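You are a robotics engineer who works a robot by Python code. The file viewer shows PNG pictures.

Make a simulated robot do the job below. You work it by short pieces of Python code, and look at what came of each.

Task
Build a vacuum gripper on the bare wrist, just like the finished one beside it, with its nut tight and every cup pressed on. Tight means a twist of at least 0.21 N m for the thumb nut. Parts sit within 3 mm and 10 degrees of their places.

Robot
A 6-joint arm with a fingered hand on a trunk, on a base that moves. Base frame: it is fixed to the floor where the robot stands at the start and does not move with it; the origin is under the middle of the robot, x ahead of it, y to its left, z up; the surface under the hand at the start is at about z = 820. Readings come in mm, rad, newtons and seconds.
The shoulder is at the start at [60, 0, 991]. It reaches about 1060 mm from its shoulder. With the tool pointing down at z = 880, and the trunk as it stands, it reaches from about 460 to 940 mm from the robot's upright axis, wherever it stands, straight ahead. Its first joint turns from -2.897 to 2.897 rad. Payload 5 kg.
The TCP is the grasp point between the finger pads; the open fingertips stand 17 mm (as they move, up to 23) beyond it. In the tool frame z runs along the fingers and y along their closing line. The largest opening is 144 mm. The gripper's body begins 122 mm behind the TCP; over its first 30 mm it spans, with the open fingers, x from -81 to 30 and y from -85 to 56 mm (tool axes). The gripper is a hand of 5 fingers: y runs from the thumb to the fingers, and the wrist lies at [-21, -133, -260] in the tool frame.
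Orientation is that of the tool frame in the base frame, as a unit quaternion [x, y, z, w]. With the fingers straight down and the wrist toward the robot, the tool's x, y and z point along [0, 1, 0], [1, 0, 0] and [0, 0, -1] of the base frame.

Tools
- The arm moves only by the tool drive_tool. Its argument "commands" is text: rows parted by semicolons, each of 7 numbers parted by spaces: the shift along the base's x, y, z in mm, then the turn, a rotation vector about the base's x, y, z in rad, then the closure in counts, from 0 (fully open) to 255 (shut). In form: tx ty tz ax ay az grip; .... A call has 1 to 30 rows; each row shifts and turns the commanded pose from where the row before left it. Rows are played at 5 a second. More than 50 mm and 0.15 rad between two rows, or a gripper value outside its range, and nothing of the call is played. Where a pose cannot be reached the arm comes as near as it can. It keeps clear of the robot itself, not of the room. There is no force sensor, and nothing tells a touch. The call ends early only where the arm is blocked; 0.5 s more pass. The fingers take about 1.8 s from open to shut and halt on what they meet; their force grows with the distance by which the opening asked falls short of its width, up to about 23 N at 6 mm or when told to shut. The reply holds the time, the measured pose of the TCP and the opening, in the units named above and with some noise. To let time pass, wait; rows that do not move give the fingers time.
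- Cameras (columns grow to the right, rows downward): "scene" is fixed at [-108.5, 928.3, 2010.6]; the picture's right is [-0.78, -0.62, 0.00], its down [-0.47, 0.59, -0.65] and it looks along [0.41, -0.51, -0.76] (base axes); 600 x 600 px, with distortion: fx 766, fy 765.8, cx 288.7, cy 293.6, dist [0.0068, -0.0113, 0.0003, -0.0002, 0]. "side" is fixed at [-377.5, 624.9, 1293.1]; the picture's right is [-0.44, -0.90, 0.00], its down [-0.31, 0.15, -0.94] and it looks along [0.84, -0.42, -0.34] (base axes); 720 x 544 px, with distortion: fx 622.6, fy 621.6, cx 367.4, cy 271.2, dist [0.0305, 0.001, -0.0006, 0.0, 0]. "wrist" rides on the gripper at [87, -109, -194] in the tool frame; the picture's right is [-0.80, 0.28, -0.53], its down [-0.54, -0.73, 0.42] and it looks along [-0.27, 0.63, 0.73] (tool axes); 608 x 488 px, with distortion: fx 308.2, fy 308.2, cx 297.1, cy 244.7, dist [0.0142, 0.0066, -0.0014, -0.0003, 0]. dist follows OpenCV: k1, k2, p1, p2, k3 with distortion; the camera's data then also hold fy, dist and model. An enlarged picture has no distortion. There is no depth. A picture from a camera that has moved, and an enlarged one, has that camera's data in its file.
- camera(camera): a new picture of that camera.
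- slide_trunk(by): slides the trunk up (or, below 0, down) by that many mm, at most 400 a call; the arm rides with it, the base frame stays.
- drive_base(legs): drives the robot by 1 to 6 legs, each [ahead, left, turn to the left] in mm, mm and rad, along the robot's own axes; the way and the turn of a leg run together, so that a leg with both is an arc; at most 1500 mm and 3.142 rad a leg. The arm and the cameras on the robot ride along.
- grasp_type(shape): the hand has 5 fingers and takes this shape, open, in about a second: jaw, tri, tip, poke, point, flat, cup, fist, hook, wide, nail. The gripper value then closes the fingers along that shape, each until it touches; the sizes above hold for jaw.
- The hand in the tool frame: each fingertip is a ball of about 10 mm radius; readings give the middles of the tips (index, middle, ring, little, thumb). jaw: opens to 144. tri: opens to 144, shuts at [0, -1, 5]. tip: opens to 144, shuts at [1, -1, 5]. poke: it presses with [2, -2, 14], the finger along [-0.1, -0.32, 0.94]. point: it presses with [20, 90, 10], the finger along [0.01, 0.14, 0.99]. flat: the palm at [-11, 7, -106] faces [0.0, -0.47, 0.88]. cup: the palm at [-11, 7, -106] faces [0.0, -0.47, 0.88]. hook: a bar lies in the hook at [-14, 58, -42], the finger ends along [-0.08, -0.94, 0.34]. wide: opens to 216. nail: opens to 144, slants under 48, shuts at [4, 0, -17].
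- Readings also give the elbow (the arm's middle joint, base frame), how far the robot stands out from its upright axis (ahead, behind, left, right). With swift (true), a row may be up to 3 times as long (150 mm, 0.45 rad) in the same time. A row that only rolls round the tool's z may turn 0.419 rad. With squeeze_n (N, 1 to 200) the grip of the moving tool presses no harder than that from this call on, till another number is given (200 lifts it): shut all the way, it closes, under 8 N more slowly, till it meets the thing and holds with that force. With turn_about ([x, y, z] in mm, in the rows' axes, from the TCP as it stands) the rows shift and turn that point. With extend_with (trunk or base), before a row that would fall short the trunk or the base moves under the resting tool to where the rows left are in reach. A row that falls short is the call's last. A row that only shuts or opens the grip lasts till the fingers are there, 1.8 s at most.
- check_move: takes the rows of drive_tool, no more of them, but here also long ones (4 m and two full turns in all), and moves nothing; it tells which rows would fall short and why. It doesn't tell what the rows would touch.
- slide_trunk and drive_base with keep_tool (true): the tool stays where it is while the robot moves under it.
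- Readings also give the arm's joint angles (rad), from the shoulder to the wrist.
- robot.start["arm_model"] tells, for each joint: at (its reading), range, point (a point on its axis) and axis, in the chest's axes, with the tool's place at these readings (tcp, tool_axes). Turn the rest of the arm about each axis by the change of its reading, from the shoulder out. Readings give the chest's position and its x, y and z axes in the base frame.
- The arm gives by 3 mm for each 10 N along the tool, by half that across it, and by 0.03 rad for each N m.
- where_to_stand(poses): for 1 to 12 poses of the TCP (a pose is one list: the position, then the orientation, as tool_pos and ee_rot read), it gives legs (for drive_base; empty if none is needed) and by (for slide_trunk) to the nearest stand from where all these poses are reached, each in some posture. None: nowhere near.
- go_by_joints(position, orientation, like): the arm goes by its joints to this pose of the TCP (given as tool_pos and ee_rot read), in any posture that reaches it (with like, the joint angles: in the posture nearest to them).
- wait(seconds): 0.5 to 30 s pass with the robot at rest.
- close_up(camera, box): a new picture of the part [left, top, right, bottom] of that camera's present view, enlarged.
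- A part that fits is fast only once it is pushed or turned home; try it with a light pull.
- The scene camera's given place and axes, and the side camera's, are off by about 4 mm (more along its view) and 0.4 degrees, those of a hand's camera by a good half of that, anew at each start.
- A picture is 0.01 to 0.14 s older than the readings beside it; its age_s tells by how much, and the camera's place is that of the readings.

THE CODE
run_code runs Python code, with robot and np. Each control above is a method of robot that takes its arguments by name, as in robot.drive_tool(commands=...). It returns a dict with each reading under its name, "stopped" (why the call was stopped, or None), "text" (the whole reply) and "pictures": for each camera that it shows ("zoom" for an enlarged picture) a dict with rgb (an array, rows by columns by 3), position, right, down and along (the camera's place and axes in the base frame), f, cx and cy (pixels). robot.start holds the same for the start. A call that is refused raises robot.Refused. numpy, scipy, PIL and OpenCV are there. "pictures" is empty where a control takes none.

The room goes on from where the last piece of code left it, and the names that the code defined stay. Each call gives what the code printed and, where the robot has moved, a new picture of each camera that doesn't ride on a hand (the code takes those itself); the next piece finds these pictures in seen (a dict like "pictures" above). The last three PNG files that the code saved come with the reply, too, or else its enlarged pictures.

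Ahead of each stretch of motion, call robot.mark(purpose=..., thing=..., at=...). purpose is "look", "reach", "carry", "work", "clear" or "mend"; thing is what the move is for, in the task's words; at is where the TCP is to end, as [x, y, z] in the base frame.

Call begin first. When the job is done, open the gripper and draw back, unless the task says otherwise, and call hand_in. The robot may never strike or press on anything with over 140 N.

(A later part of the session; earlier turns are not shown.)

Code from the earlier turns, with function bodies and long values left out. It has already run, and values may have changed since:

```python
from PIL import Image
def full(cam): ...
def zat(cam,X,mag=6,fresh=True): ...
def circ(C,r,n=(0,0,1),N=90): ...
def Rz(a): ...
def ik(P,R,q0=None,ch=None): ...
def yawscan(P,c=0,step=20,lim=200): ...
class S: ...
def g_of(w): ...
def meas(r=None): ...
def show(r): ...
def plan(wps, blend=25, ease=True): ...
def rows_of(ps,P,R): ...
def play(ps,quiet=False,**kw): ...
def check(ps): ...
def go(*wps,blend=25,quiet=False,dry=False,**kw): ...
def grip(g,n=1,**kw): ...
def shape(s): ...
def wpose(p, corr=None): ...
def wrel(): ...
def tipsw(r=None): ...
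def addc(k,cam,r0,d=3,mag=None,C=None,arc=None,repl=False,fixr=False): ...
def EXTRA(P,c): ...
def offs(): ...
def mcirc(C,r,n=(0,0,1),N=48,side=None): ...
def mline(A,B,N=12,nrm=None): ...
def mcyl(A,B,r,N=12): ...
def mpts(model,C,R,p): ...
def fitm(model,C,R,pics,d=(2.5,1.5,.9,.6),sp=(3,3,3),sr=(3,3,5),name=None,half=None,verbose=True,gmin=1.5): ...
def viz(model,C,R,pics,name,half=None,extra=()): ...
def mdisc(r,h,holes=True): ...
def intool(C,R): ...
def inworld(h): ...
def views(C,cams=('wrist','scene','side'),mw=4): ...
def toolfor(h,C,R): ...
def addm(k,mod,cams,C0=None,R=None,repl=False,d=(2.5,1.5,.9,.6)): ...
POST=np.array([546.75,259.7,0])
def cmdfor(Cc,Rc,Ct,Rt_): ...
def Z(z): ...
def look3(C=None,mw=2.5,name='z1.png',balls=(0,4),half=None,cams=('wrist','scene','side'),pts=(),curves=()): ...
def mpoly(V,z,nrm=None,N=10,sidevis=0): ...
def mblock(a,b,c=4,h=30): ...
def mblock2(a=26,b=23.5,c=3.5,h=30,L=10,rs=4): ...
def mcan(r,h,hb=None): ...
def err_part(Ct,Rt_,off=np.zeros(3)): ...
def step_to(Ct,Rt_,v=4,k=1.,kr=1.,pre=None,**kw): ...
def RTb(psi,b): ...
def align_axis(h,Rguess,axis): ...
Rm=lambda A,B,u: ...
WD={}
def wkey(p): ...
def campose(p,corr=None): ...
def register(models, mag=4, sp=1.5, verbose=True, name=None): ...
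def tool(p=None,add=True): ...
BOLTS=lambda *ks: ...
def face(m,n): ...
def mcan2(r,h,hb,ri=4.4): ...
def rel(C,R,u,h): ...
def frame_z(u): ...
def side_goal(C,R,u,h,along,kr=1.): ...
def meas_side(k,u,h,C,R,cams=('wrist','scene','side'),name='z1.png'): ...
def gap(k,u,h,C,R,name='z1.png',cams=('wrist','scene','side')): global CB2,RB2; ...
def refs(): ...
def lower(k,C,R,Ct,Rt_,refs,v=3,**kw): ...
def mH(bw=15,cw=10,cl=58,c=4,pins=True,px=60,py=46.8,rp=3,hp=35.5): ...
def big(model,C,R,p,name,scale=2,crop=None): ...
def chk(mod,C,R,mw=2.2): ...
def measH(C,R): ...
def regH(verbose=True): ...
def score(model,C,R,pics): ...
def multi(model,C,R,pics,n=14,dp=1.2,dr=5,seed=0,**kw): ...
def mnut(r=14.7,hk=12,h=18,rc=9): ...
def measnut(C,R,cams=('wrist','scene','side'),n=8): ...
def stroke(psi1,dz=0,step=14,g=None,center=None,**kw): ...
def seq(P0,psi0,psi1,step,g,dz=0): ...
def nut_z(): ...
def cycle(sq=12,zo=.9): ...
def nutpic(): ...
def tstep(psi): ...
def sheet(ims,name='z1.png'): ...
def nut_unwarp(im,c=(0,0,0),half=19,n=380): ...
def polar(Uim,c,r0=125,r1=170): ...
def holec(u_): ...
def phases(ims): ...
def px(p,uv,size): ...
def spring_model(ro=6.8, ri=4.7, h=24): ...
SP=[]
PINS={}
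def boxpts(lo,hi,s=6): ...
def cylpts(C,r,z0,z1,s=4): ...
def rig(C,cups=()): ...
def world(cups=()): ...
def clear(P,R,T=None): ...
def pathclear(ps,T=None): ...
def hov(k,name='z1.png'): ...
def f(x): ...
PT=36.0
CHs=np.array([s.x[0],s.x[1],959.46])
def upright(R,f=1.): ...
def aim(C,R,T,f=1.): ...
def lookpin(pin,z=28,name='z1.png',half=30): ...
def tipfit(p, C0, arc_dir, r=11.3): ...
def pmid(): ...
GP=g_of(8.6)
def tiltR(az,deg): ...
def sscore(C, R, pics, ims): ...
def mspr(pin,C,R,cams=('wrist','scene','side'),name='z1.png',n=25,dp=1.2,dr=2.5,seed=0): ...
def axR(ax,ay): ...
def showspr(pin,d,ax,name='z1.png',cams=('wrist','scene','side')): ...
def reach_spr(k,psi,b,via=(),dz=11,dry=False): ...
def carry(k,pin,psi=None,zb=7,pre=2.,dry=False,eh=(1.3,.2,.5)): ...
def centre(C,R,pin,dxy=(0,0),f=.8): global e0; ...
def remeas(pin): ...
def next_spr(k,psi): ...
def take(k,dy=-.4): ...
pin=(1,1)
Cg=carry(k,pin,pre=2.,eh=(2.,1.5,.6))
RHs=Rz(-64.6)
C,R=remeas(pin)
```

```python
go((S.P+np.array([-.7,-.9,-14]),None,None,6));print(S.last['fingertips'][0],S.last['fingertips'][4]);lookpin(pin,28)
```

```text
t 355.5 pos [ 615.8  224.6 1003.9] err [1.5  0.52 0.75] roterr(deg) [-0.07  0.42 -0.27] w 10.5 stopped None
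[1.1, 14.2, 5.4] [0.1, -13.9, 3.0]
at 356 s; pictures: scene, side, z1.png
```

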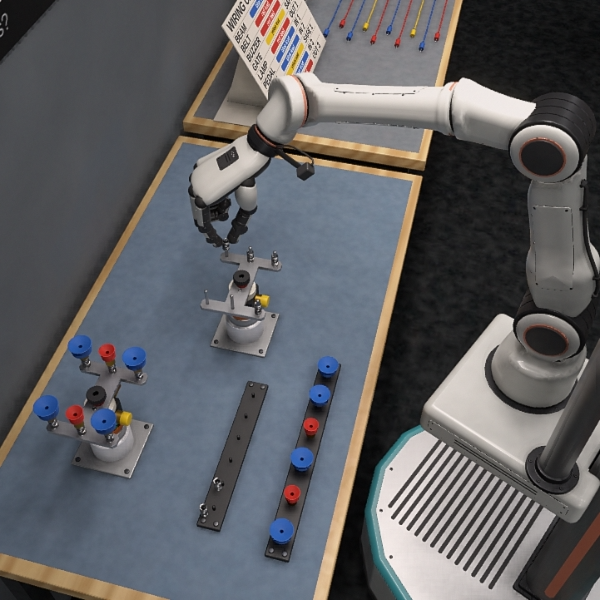

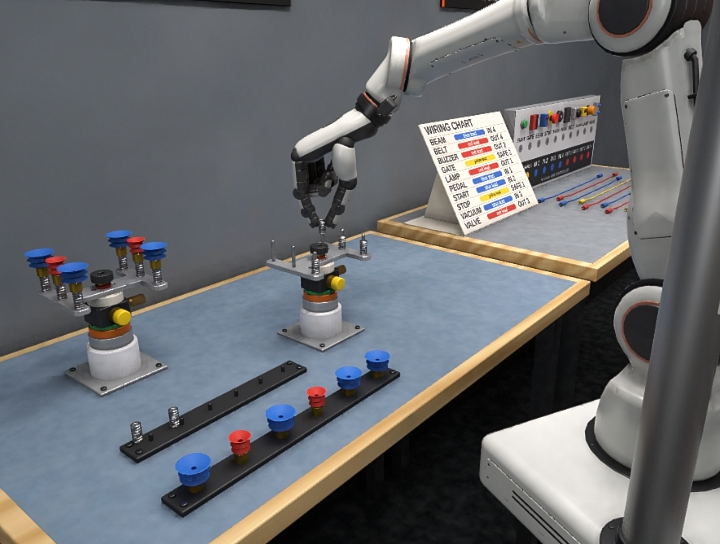

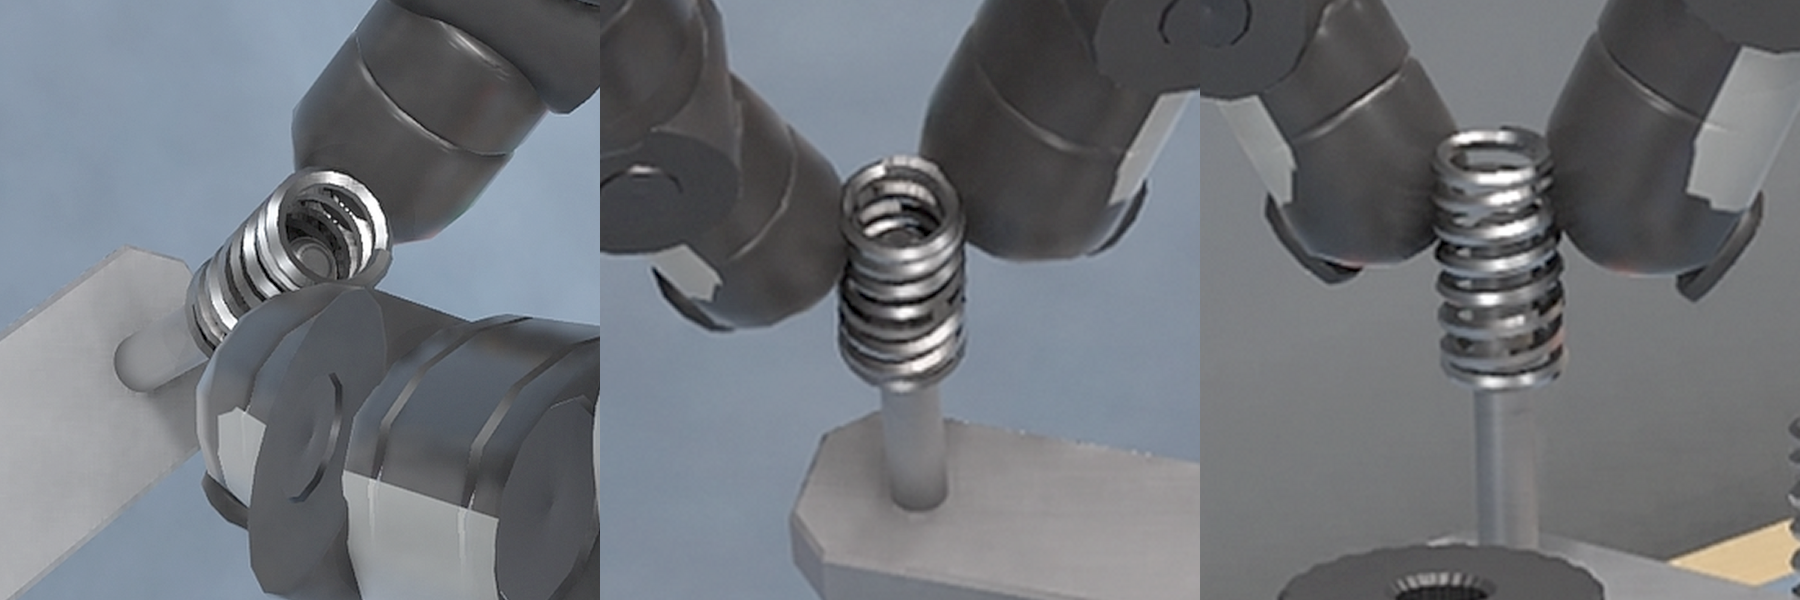

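```python
k=1;next_spr(k,33)
```

```text
{'n': 15, 'err': 0.0, 'jump': np.float64(0.28), 'margin': np.float64(0.66), 'q': array([-1.16,  0.27,  0.  ,  1.9 , -0.88,  0.6 ,  0.99])}
clear 46.5
tips clear 22.9
{'n': 15, 'err': 0.0, 'jump': np.float64(0.28), 'margin': np.float64(0.66), 'q': array([-1.16,  0.27,  0.  ,  1.9 , -0.88,  0.6 ,  0.99])}
clear 46.5
t 360.7 pos [361.7 543.1 861.4] err [2.15 0.74 1.08] roterr(deg) [ 0.1  -0.05 -0.13] w 25.3 stopped None
at 361 s; pictures: scene, side
```

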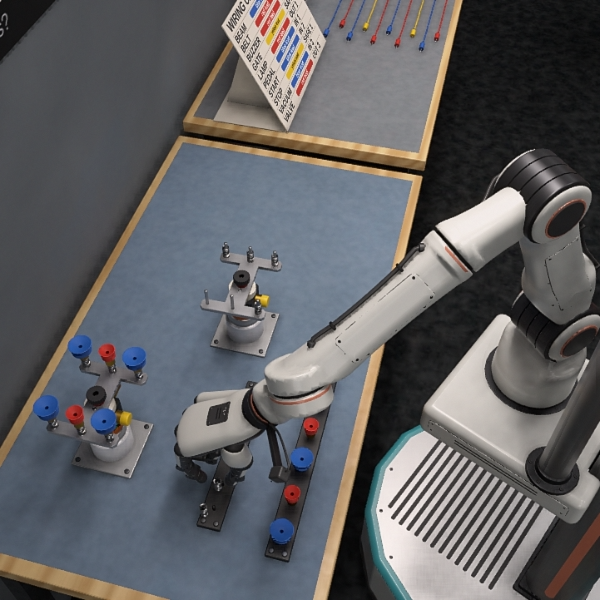

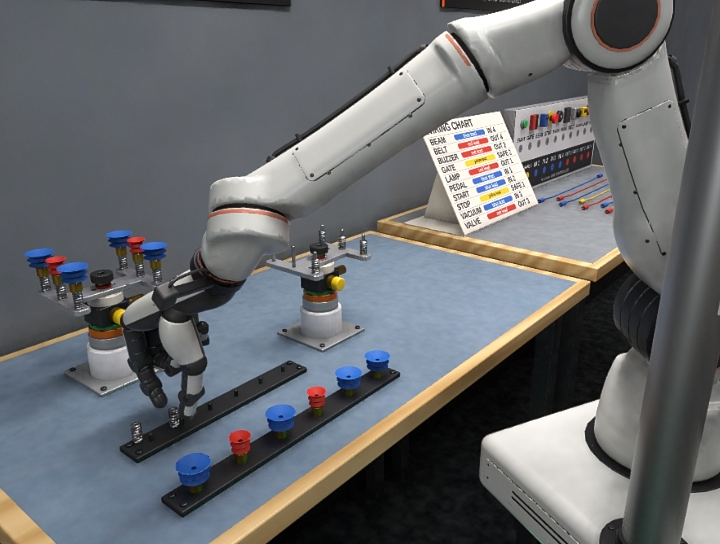

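```python
o=hov(k);d=pmid()-SP[k];print(d,d@S.R[:,1],d@S.R[:,0])
p=zat('scene',POST+Z(975),5);Image.fromarray(p['rgb']).save('z2.png')
```

```text
wrist offs [ 1.06 -0.41  2.12] seen shift [-1.27  0.57  0.18] -> true offset [ 2.33 -0.97  1.94] reading [2.15 0.74 1.08] [0.6, 23.6, 6.3] [0.2, -25.0, 5.4]
[ 1.75  0.16 28.69] 1.557698539852805 -0.8195209044455045
at 361 s; pictures: z1.png, z2.png
```

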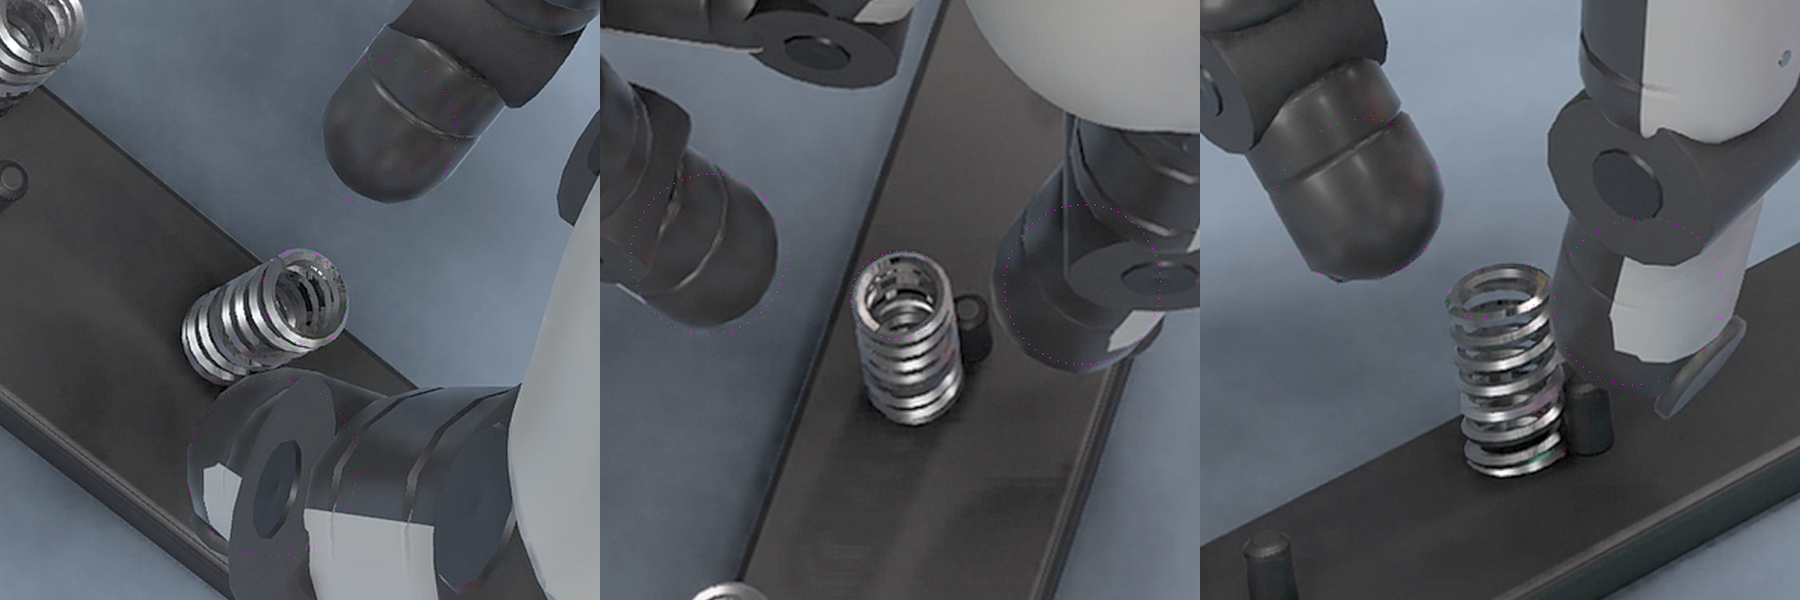

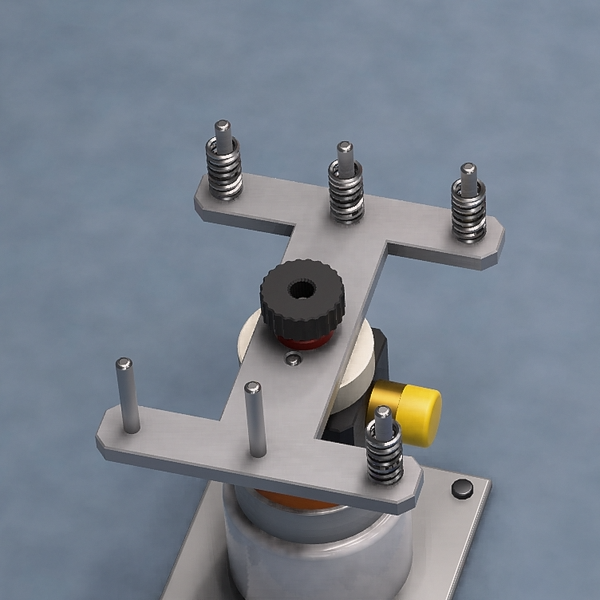

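```python
take(k,0.)
```

```text
[ -1.75  -0.16 -11.09]
t 362.9 pos [359.7 542.1 849.9] err [ 1.9  -0.09  0.67] roterr(deg) [ 0.05 -0.16 -0.13] w 12.9 stopped None
[0.8, 15.4, 4.6] [-0.2, -15.5, 3.8]
at 363 s; pictures: scene, side, z1.png
```

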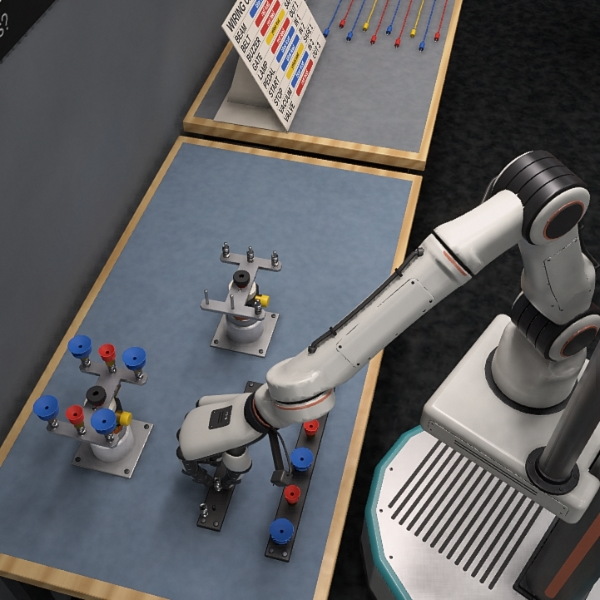

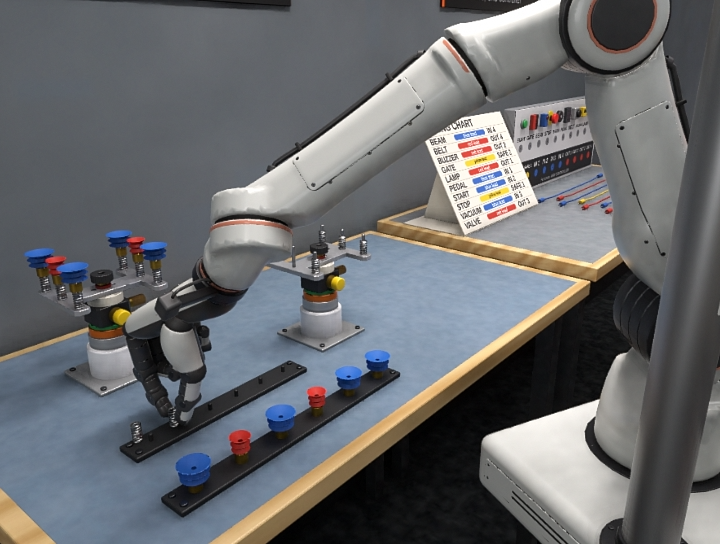

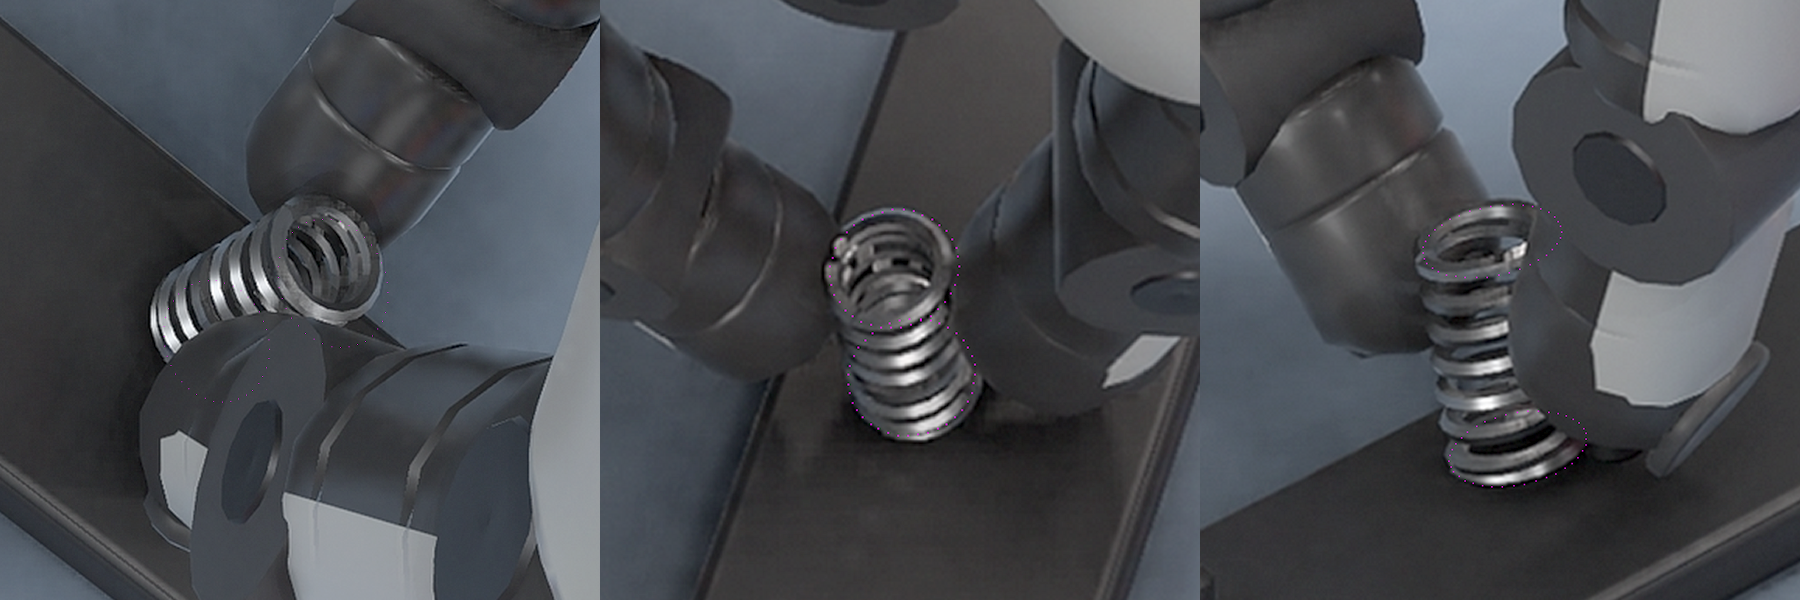

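```python
pin=(-1,0);Cg=carry(k,pin,psi=55,pre=3.,eh=(1.2,.7,1.))
p=zat('scene',PINS[pin]+Z(40),6);Image.fromarray(p['rgb']).resize((300,300)).save('z1.png')
```

```text
fit [360.79 541.95 827.77] yaw 0.00 axis [-0.    1.12 57.29] moved [ 0.3   0.02  0.06 -1.12 -0.    0.  ] [(96, 0.21), (90, 0.15)]
{'n': 13, 'err': 0.0, 'jump': np.float64(0.33), 'margin': np.float64(0.66), 'q': array([-0.43, -0.04,  0.  ,  1.88,  0.27,  0.86, -1.03])}
clear 50.5
spring clear 50.7
t 365.9 pos [ 520.   315.  1023.4] err [ 1.39  2.6  -0.13] roterr(deg) [-0.22  0.06 -0.28] w 12.6 stopped None
at 366 s; pictures: scene, side, z1.png
```

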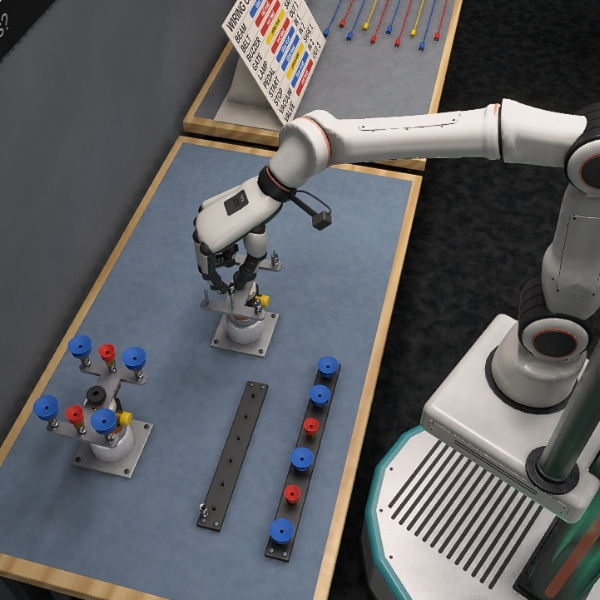

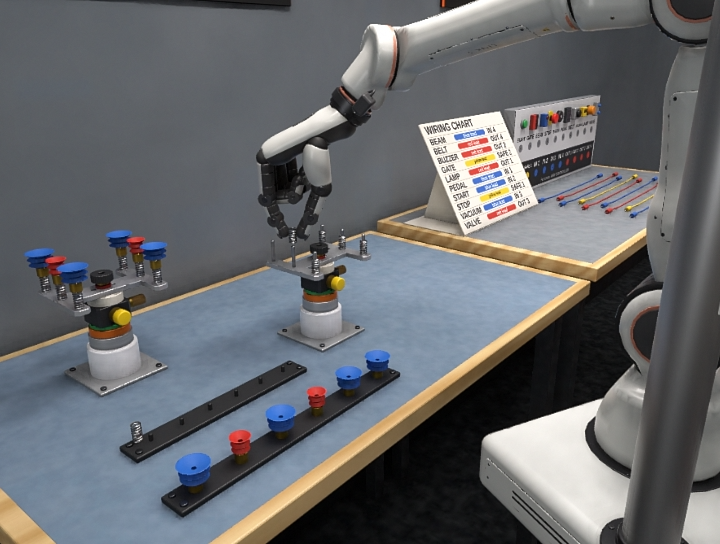

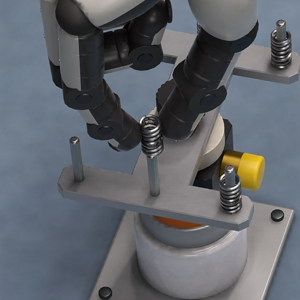

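```python
print(Cg-PINS[pin]-Z(PT))
C,R=mspr(pin,Cg,np.eye(3),cams=('scene','side'),dp=1.1,dr=2)
regH(False);C,R=showspr(pin,C-PINS[pin]-Z(PT),R[:2,2]*57.3)
```

```text
[0.19 1.9  5.87]
  -2.535 [-2.08  0.47  6.25] [ 0.57  1.2  57.28]
  -2.532 [-2.12  0.5   6.21] [ 0.73  1.11 57.28]
  -2.530 [-2.46  0.82  6.49] [ 1.97 -0.24 57.27]
bottom - pin top [-2.08  0.47  6.25] axis [ 0.57  1.2  57.28] hand err [ 1.39  2.6  -0.13]
at 366 s; pictures: z1.png
```

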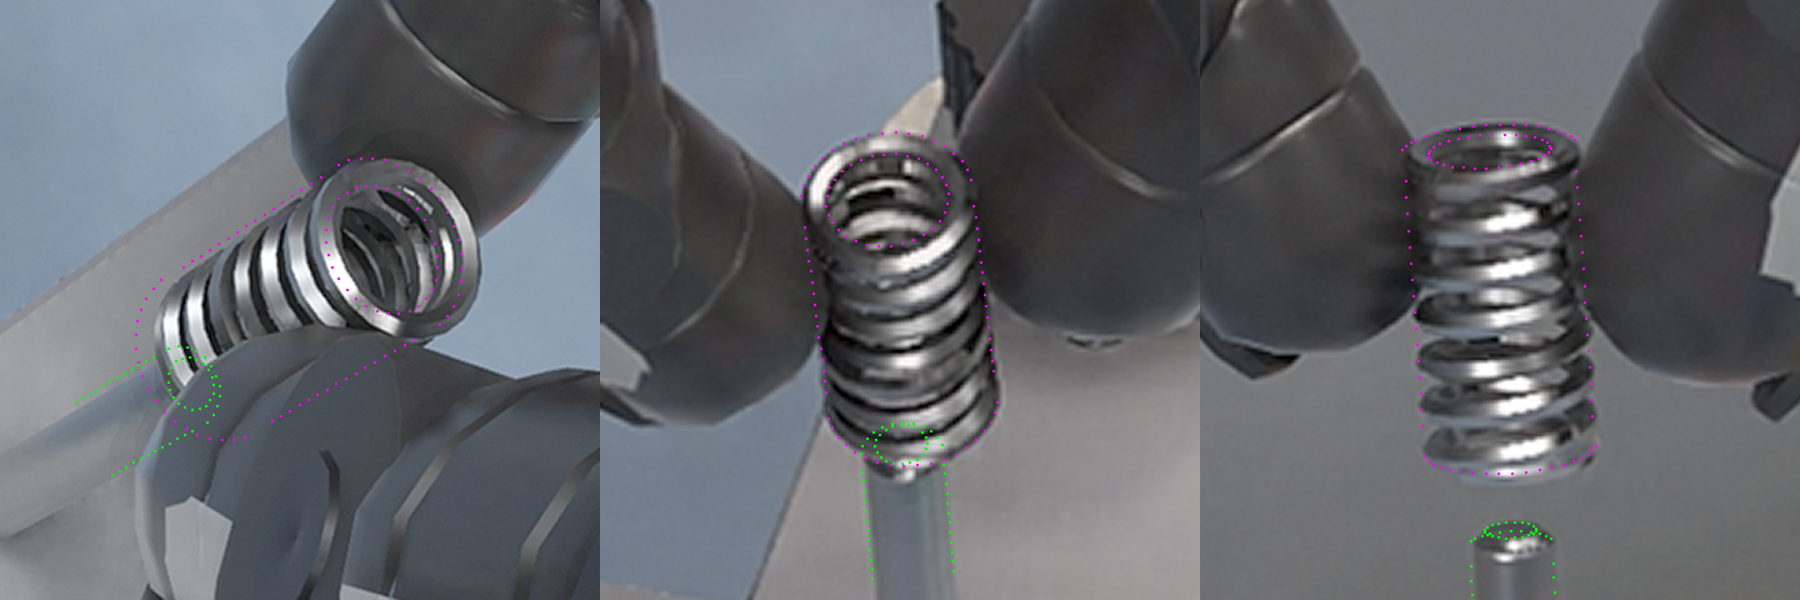

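```python
centre(C,R,pin,(-.2,0))
```

```text
[ 1.88 -0.47 -4.25]
t 366.3 pos [ 521.5  314.3 1019.5] err [1.01 2.37 0.22] roterr(deg) [-0.29  0.2  -0.28] w 12.6 stopped None
at 366 s; pictures: scene, side
```

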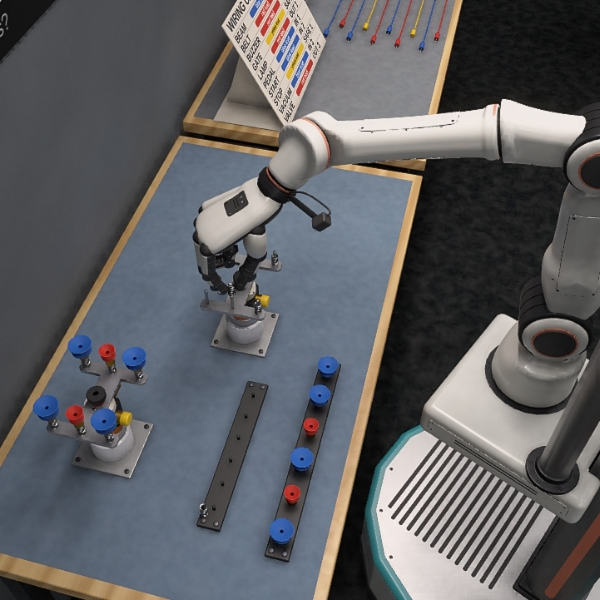

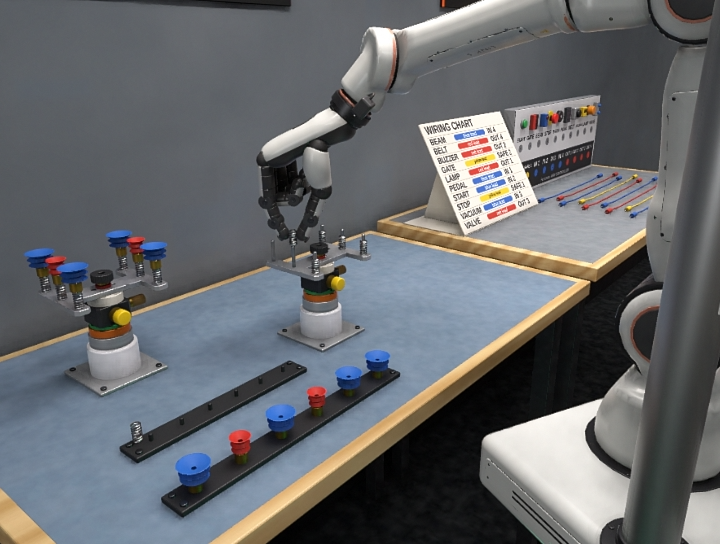

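```python
C,R=remeas(pin)
```

```text
-2.701 [-0.46 -0.81  2.4 ] [-1.18  1.94 57.25]
  -2.701 [-0.46 -0.81  2.39] [-1.17  1.94 57.26]
  -2.700 [-0.53 -0.81  2.44] [-1.03  2.11 57.25]
bottom - pin top [-0.46 -0.81  2.4 ] axis [-1.18  1.94 57.25] hand err [1.01 2.37 0.22]
at 366 s; pictures: z1.png
```

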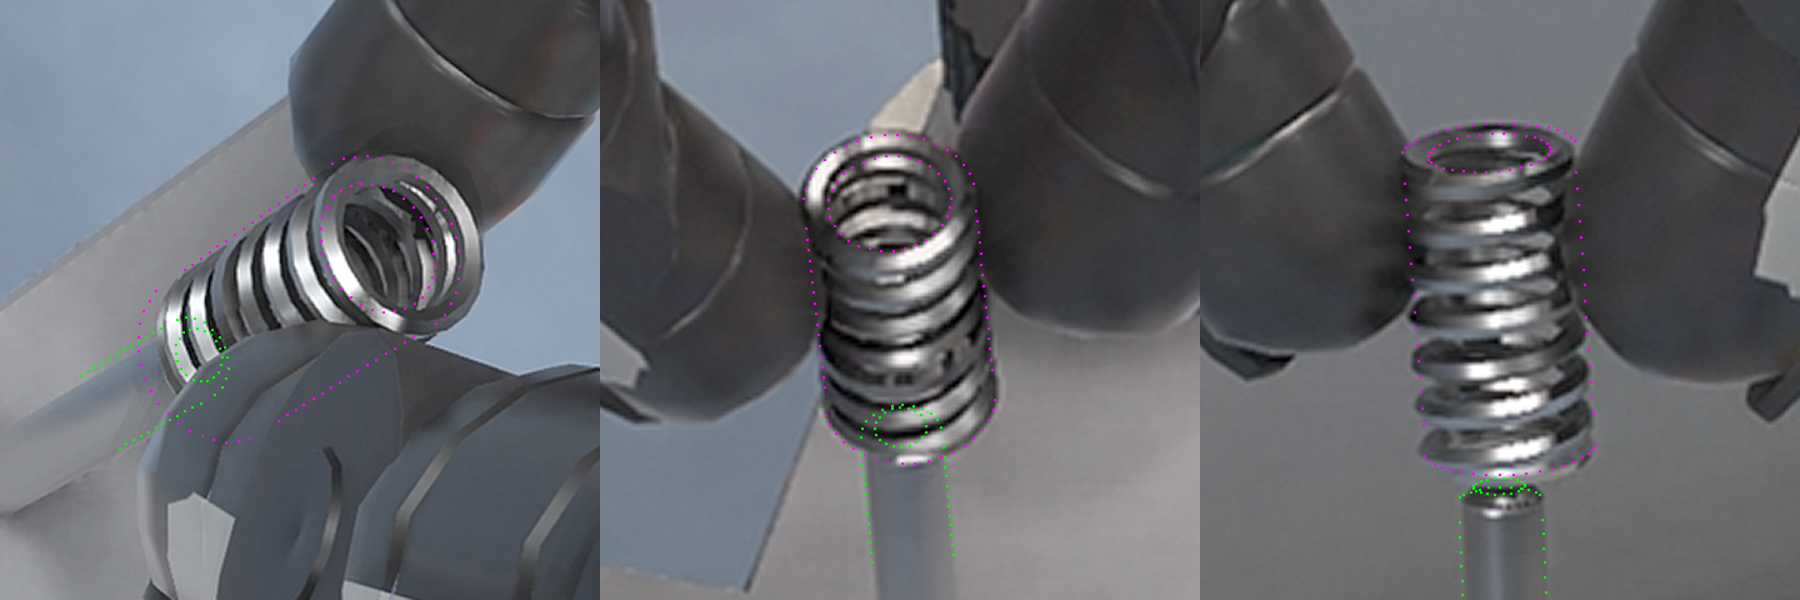

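```python
go((S.P+np.array([.1,.7,-14.5]),None,None,6));print(S.last['fingertips'][0],S.last['fingertips'][4]);lookpin(pin,28)
```

```text
t 367.4 pos [ 521.   313.  1005.4] err [0.41 0.37 0.62] roterr(deg) [-0.33  0.09 -0.28] w 12.4 stopped None
[0.9, 14.2, 5.0] [-0.1, -13.6, 3.1]
at 368 s; pictures: scene, side, z1.png
```

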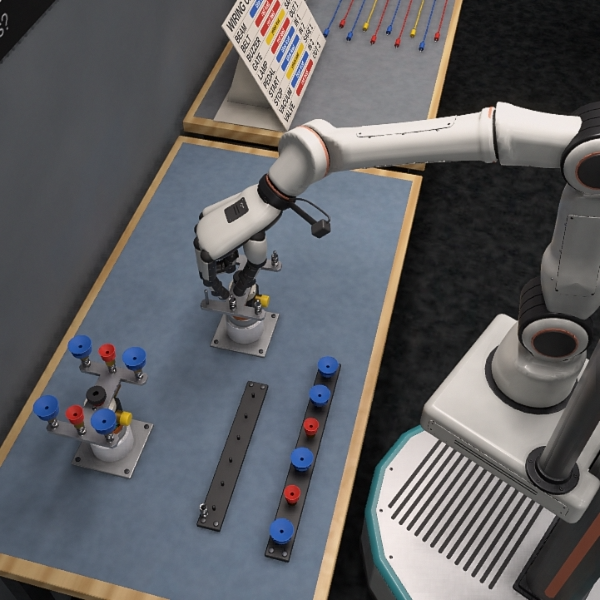

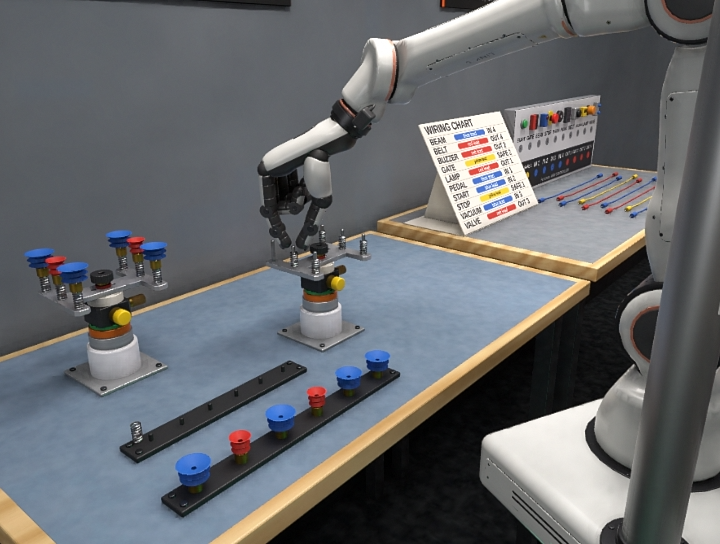

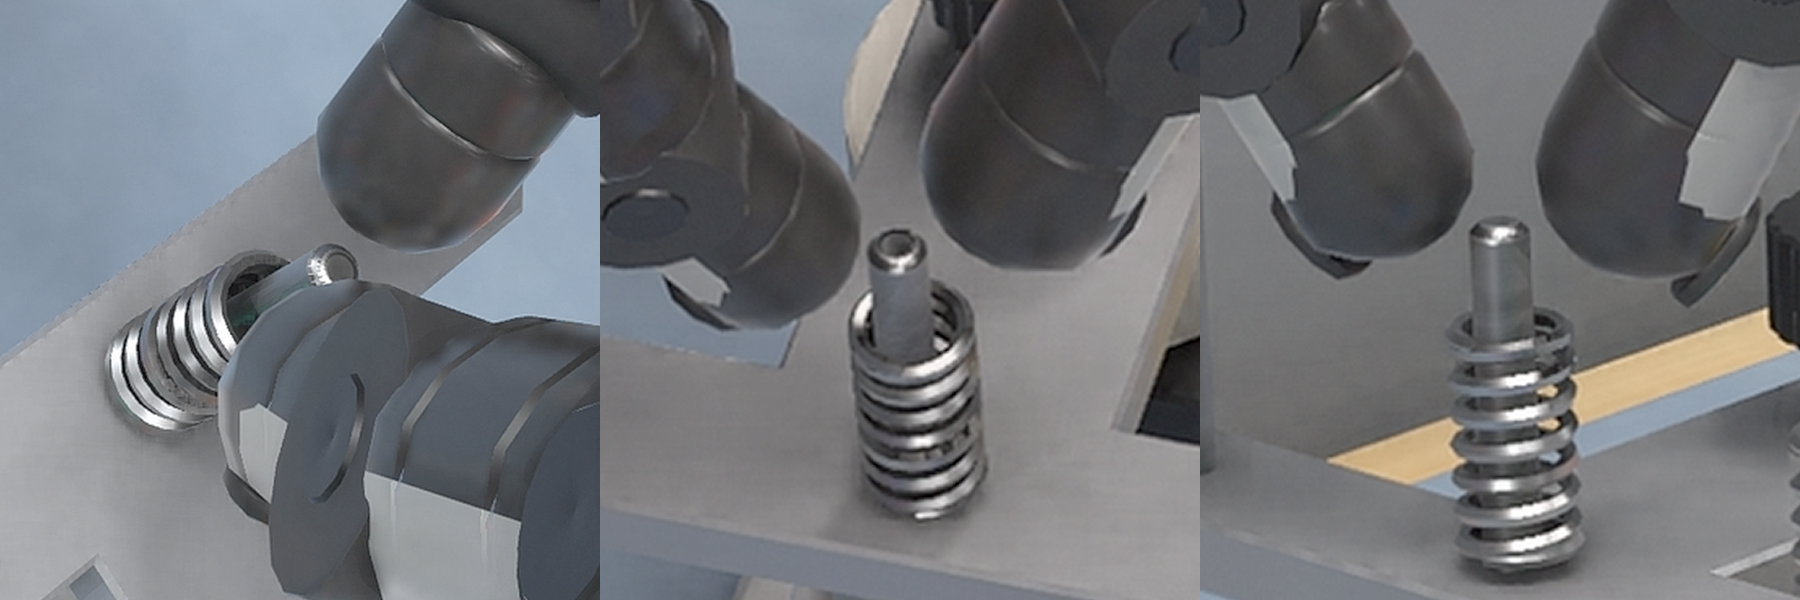

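```python
OFF=np.array([1.8,-.8,1.6]);k=0;next_spr(k,25)
```

```text
{'n': 14, 'err': 0.0, 'jump': np.float64(0.35), 'margin': np.float64(0.68), 'q': array([-1.25,  0.39,  0.  ,  1.73, -0.96,  0.8 ,  1.12])}
clear 52.4
tips clear 23.6
{'n': 14, 'err': 0.0, 'jump': np.float64(0.35), 'margin': np.float64(0.68), 'q': array([-1.25,  0.39,  0.  ,  1.73, -0.96,  0.8 ,  1.12])}
clear 52.4
t 371.8 pos [346.5 589.3 859.5] err [ 1.71 -0.36 -0.3 ] roterr(deg) [-0.1   0.06 -0.09] w 25.0 stopped None
at 372 s; pictures: scene, side
```

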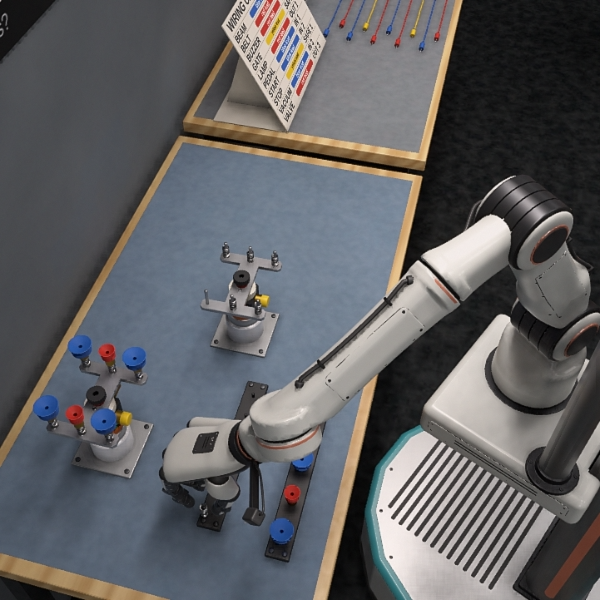

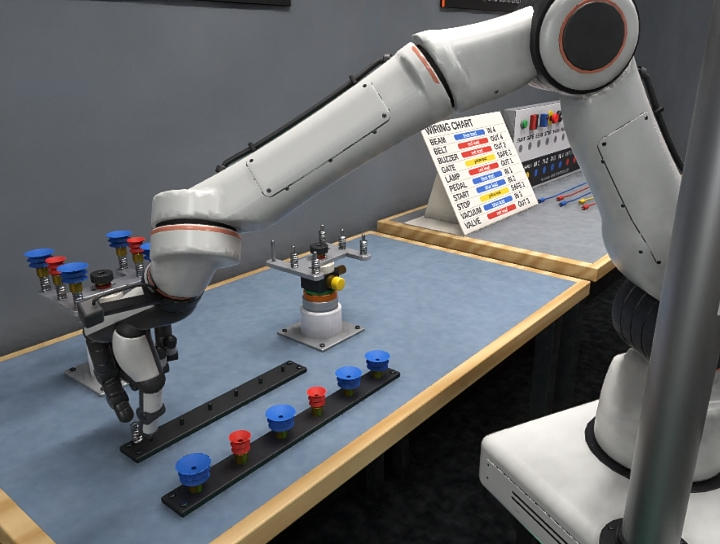

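```python
o=hov(k);d=pmid()-SP[k];print(d,d@S.R[:,1],d@S.R[:,0])
```

```text
wrist offs [ 1.27 -1.47  1.55] seen shift [-0.49  0.38 -0.28] -> true offset [ 1.76 -1.84  1.83] reading [ 1.71 -0.36 -0.3 ] [-0.2, 23.8, 5.6] [-0.3, -25.2, 4.0]
[ 0.28 -1.5  29.23] -0.3823843869925012 -1.4793462493162999
at 372 s; pictures: z1.png
```

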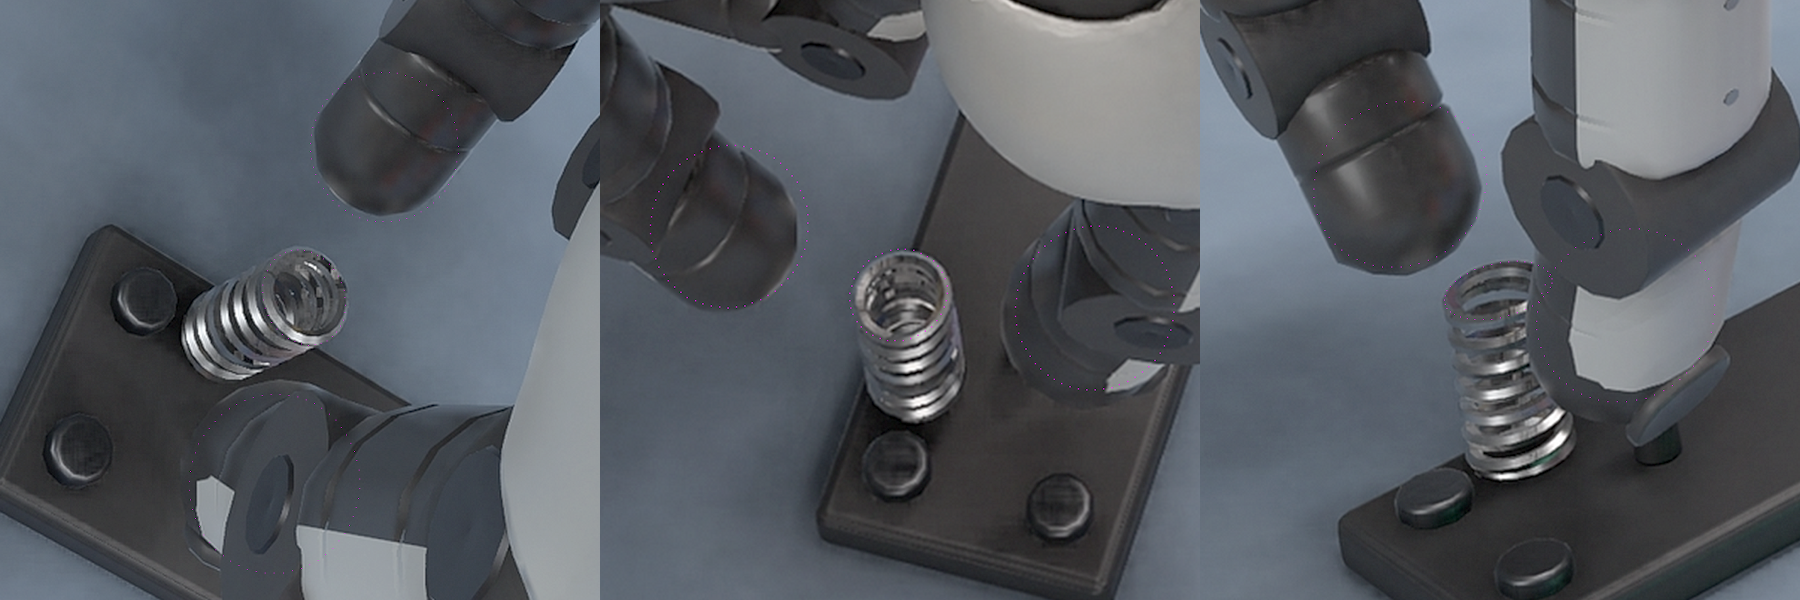

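```python
def take(k,dy=-.4,dx=0):
    d=SP[k]+Z(17.6)+dy*S.R[:,1]+dx*S.R[:,0]-pmid();print(d)
    go((S.P+d,None,None,7),quiet=True)
    grip(GP,3,squeeze_n=2.5);print(S.last['fingertips'][0],S.last['fingertips'][4])
    p0=full('wrist');WD.pop(wkey(p0),None)
    look3(SP[k]+Z(17),5,'z1.png',balls=(),half=30,curves=[circ(SP[k]+Z(23.3),6.2,(0,0,1),40),circ(SP[k]+Z(.7),6.2,(0,0,1),40)])
take(k,-.5,-.6)
```

```text
[ -0.48   0.75 -11.63]
t 373.9 pos [345.2 589.4 847.8] err [ 0.89 -1.01 -0.37] roterr(deg) [-0.1   0.06 -0.09] w 7.9 stopped None
[0.9, 15.7, 6.2] [-0.1, -16.3, 4.8]
at 374 s; pictures: scene, side, z1.png
```

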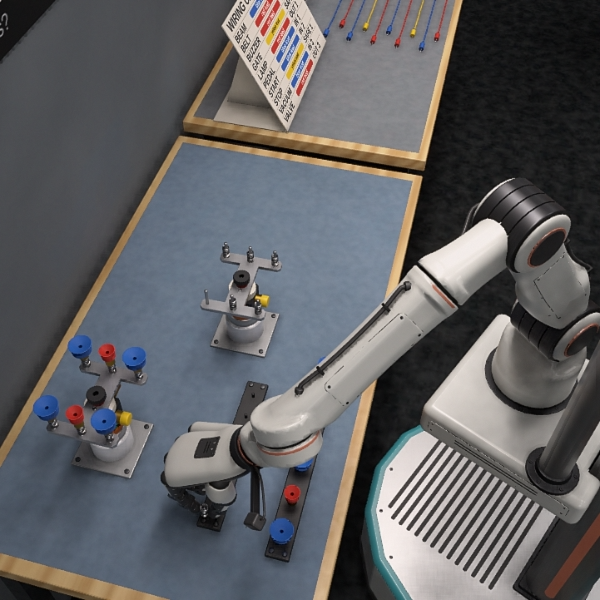

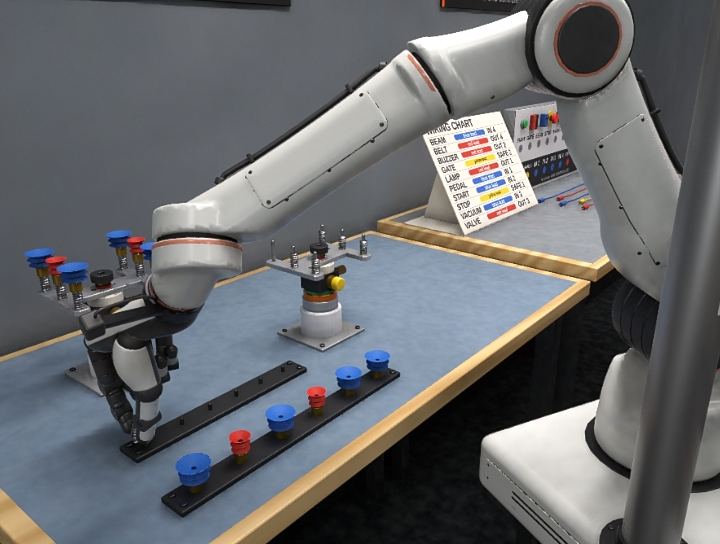

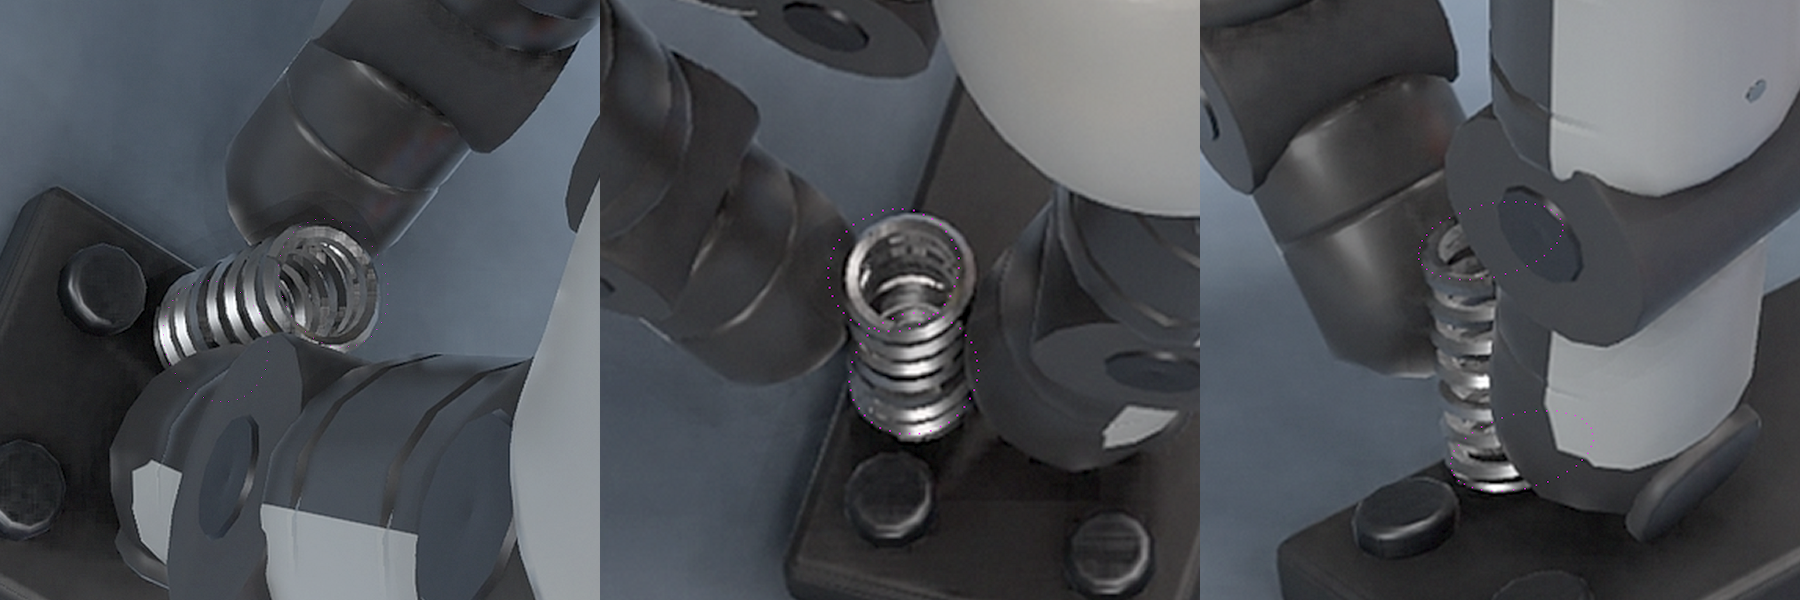

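```python
pin=(-1,1);Cg=carry(k,pin,psi=55,pre=0.,eh=(.3,.7,1.))
p=zat('scene',PINS[pin]+Z(40),6);Image.fromarray(p['rgb']).resize((300,300)).save('z1.png')
```

```text
fit [346.84 589.42 827.67] yaw -0.01 axis [-1.66 -0.98 57.27] moved [-0.16  0.03  0.07  0.98 -1.66  0.  ] [(100, 0.17), (64, 0.19)]
{'n': 14, 'err': 0.0, 'jump': np.float64(0.32), 'margin': np.float64(0.83), 'q': array([-0.44,  0.12,  0.  ,  1.68,  0.18,  0.94, -0.98])}
clear 45.3
spring clear 50.7
t 378.0 pos [ 563.   333.5 1021.9] err [1.09 0.48 0.3 ] roterr(deg) [-0.25 -0.04  0.31] w 11.3 stopped None
at 378 s; pictures: scene, side, z1.png
```

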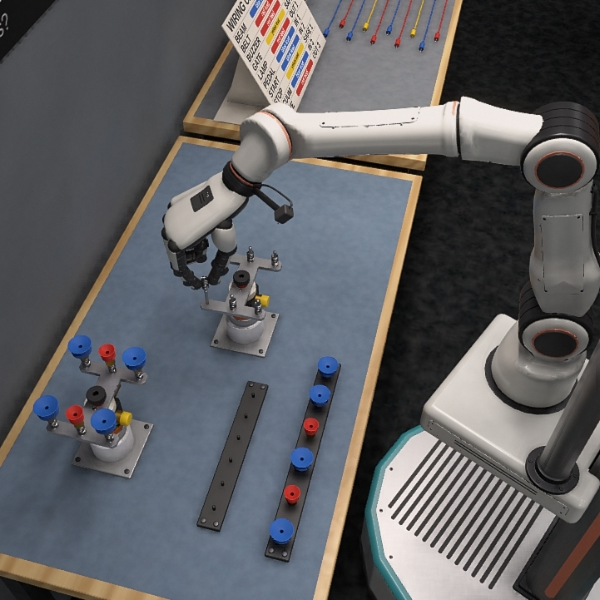

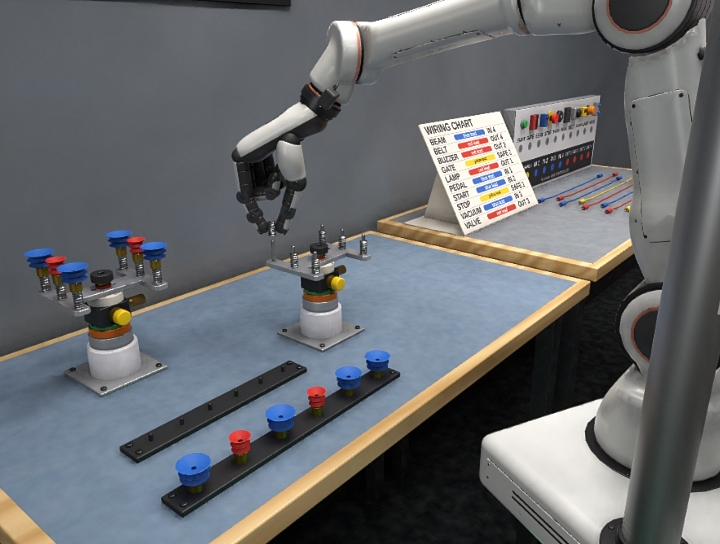

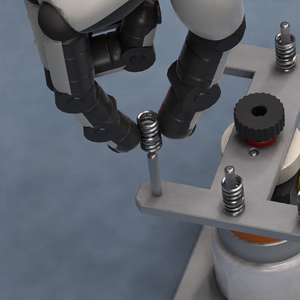

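```python
print(Cg-PINS[pin]-Z(PT))
C,R=mspr(pin,Cg,np.eye(3),cams=('scene','side'),dp=1.3,dr=2.5)
regH(False);C,R=showspr(pin,C-PINS[pin]-Z(PT),R[:2,2]*57.3)
```

```text
[ 0.79 -0.22  6.3 ]
  -2.692 [-0.42 -0.43  8.6 ] [-1.24  2.02 57.25]
  -2.591 [ 0.19 -0.72  8.2 ] [ 0.43  0.48 57.3 ]
  -2.591 [ 0.18 -0.72  8.2 ] [ 0.43  0.48 57.3 ]
bottom - pin top [-0.42 -0.43  8.6 ] axis [-1.24  2.02 57.25] hand err [1.09 0.48 0.3 ]
at 378 s; pictures: z1.png
```

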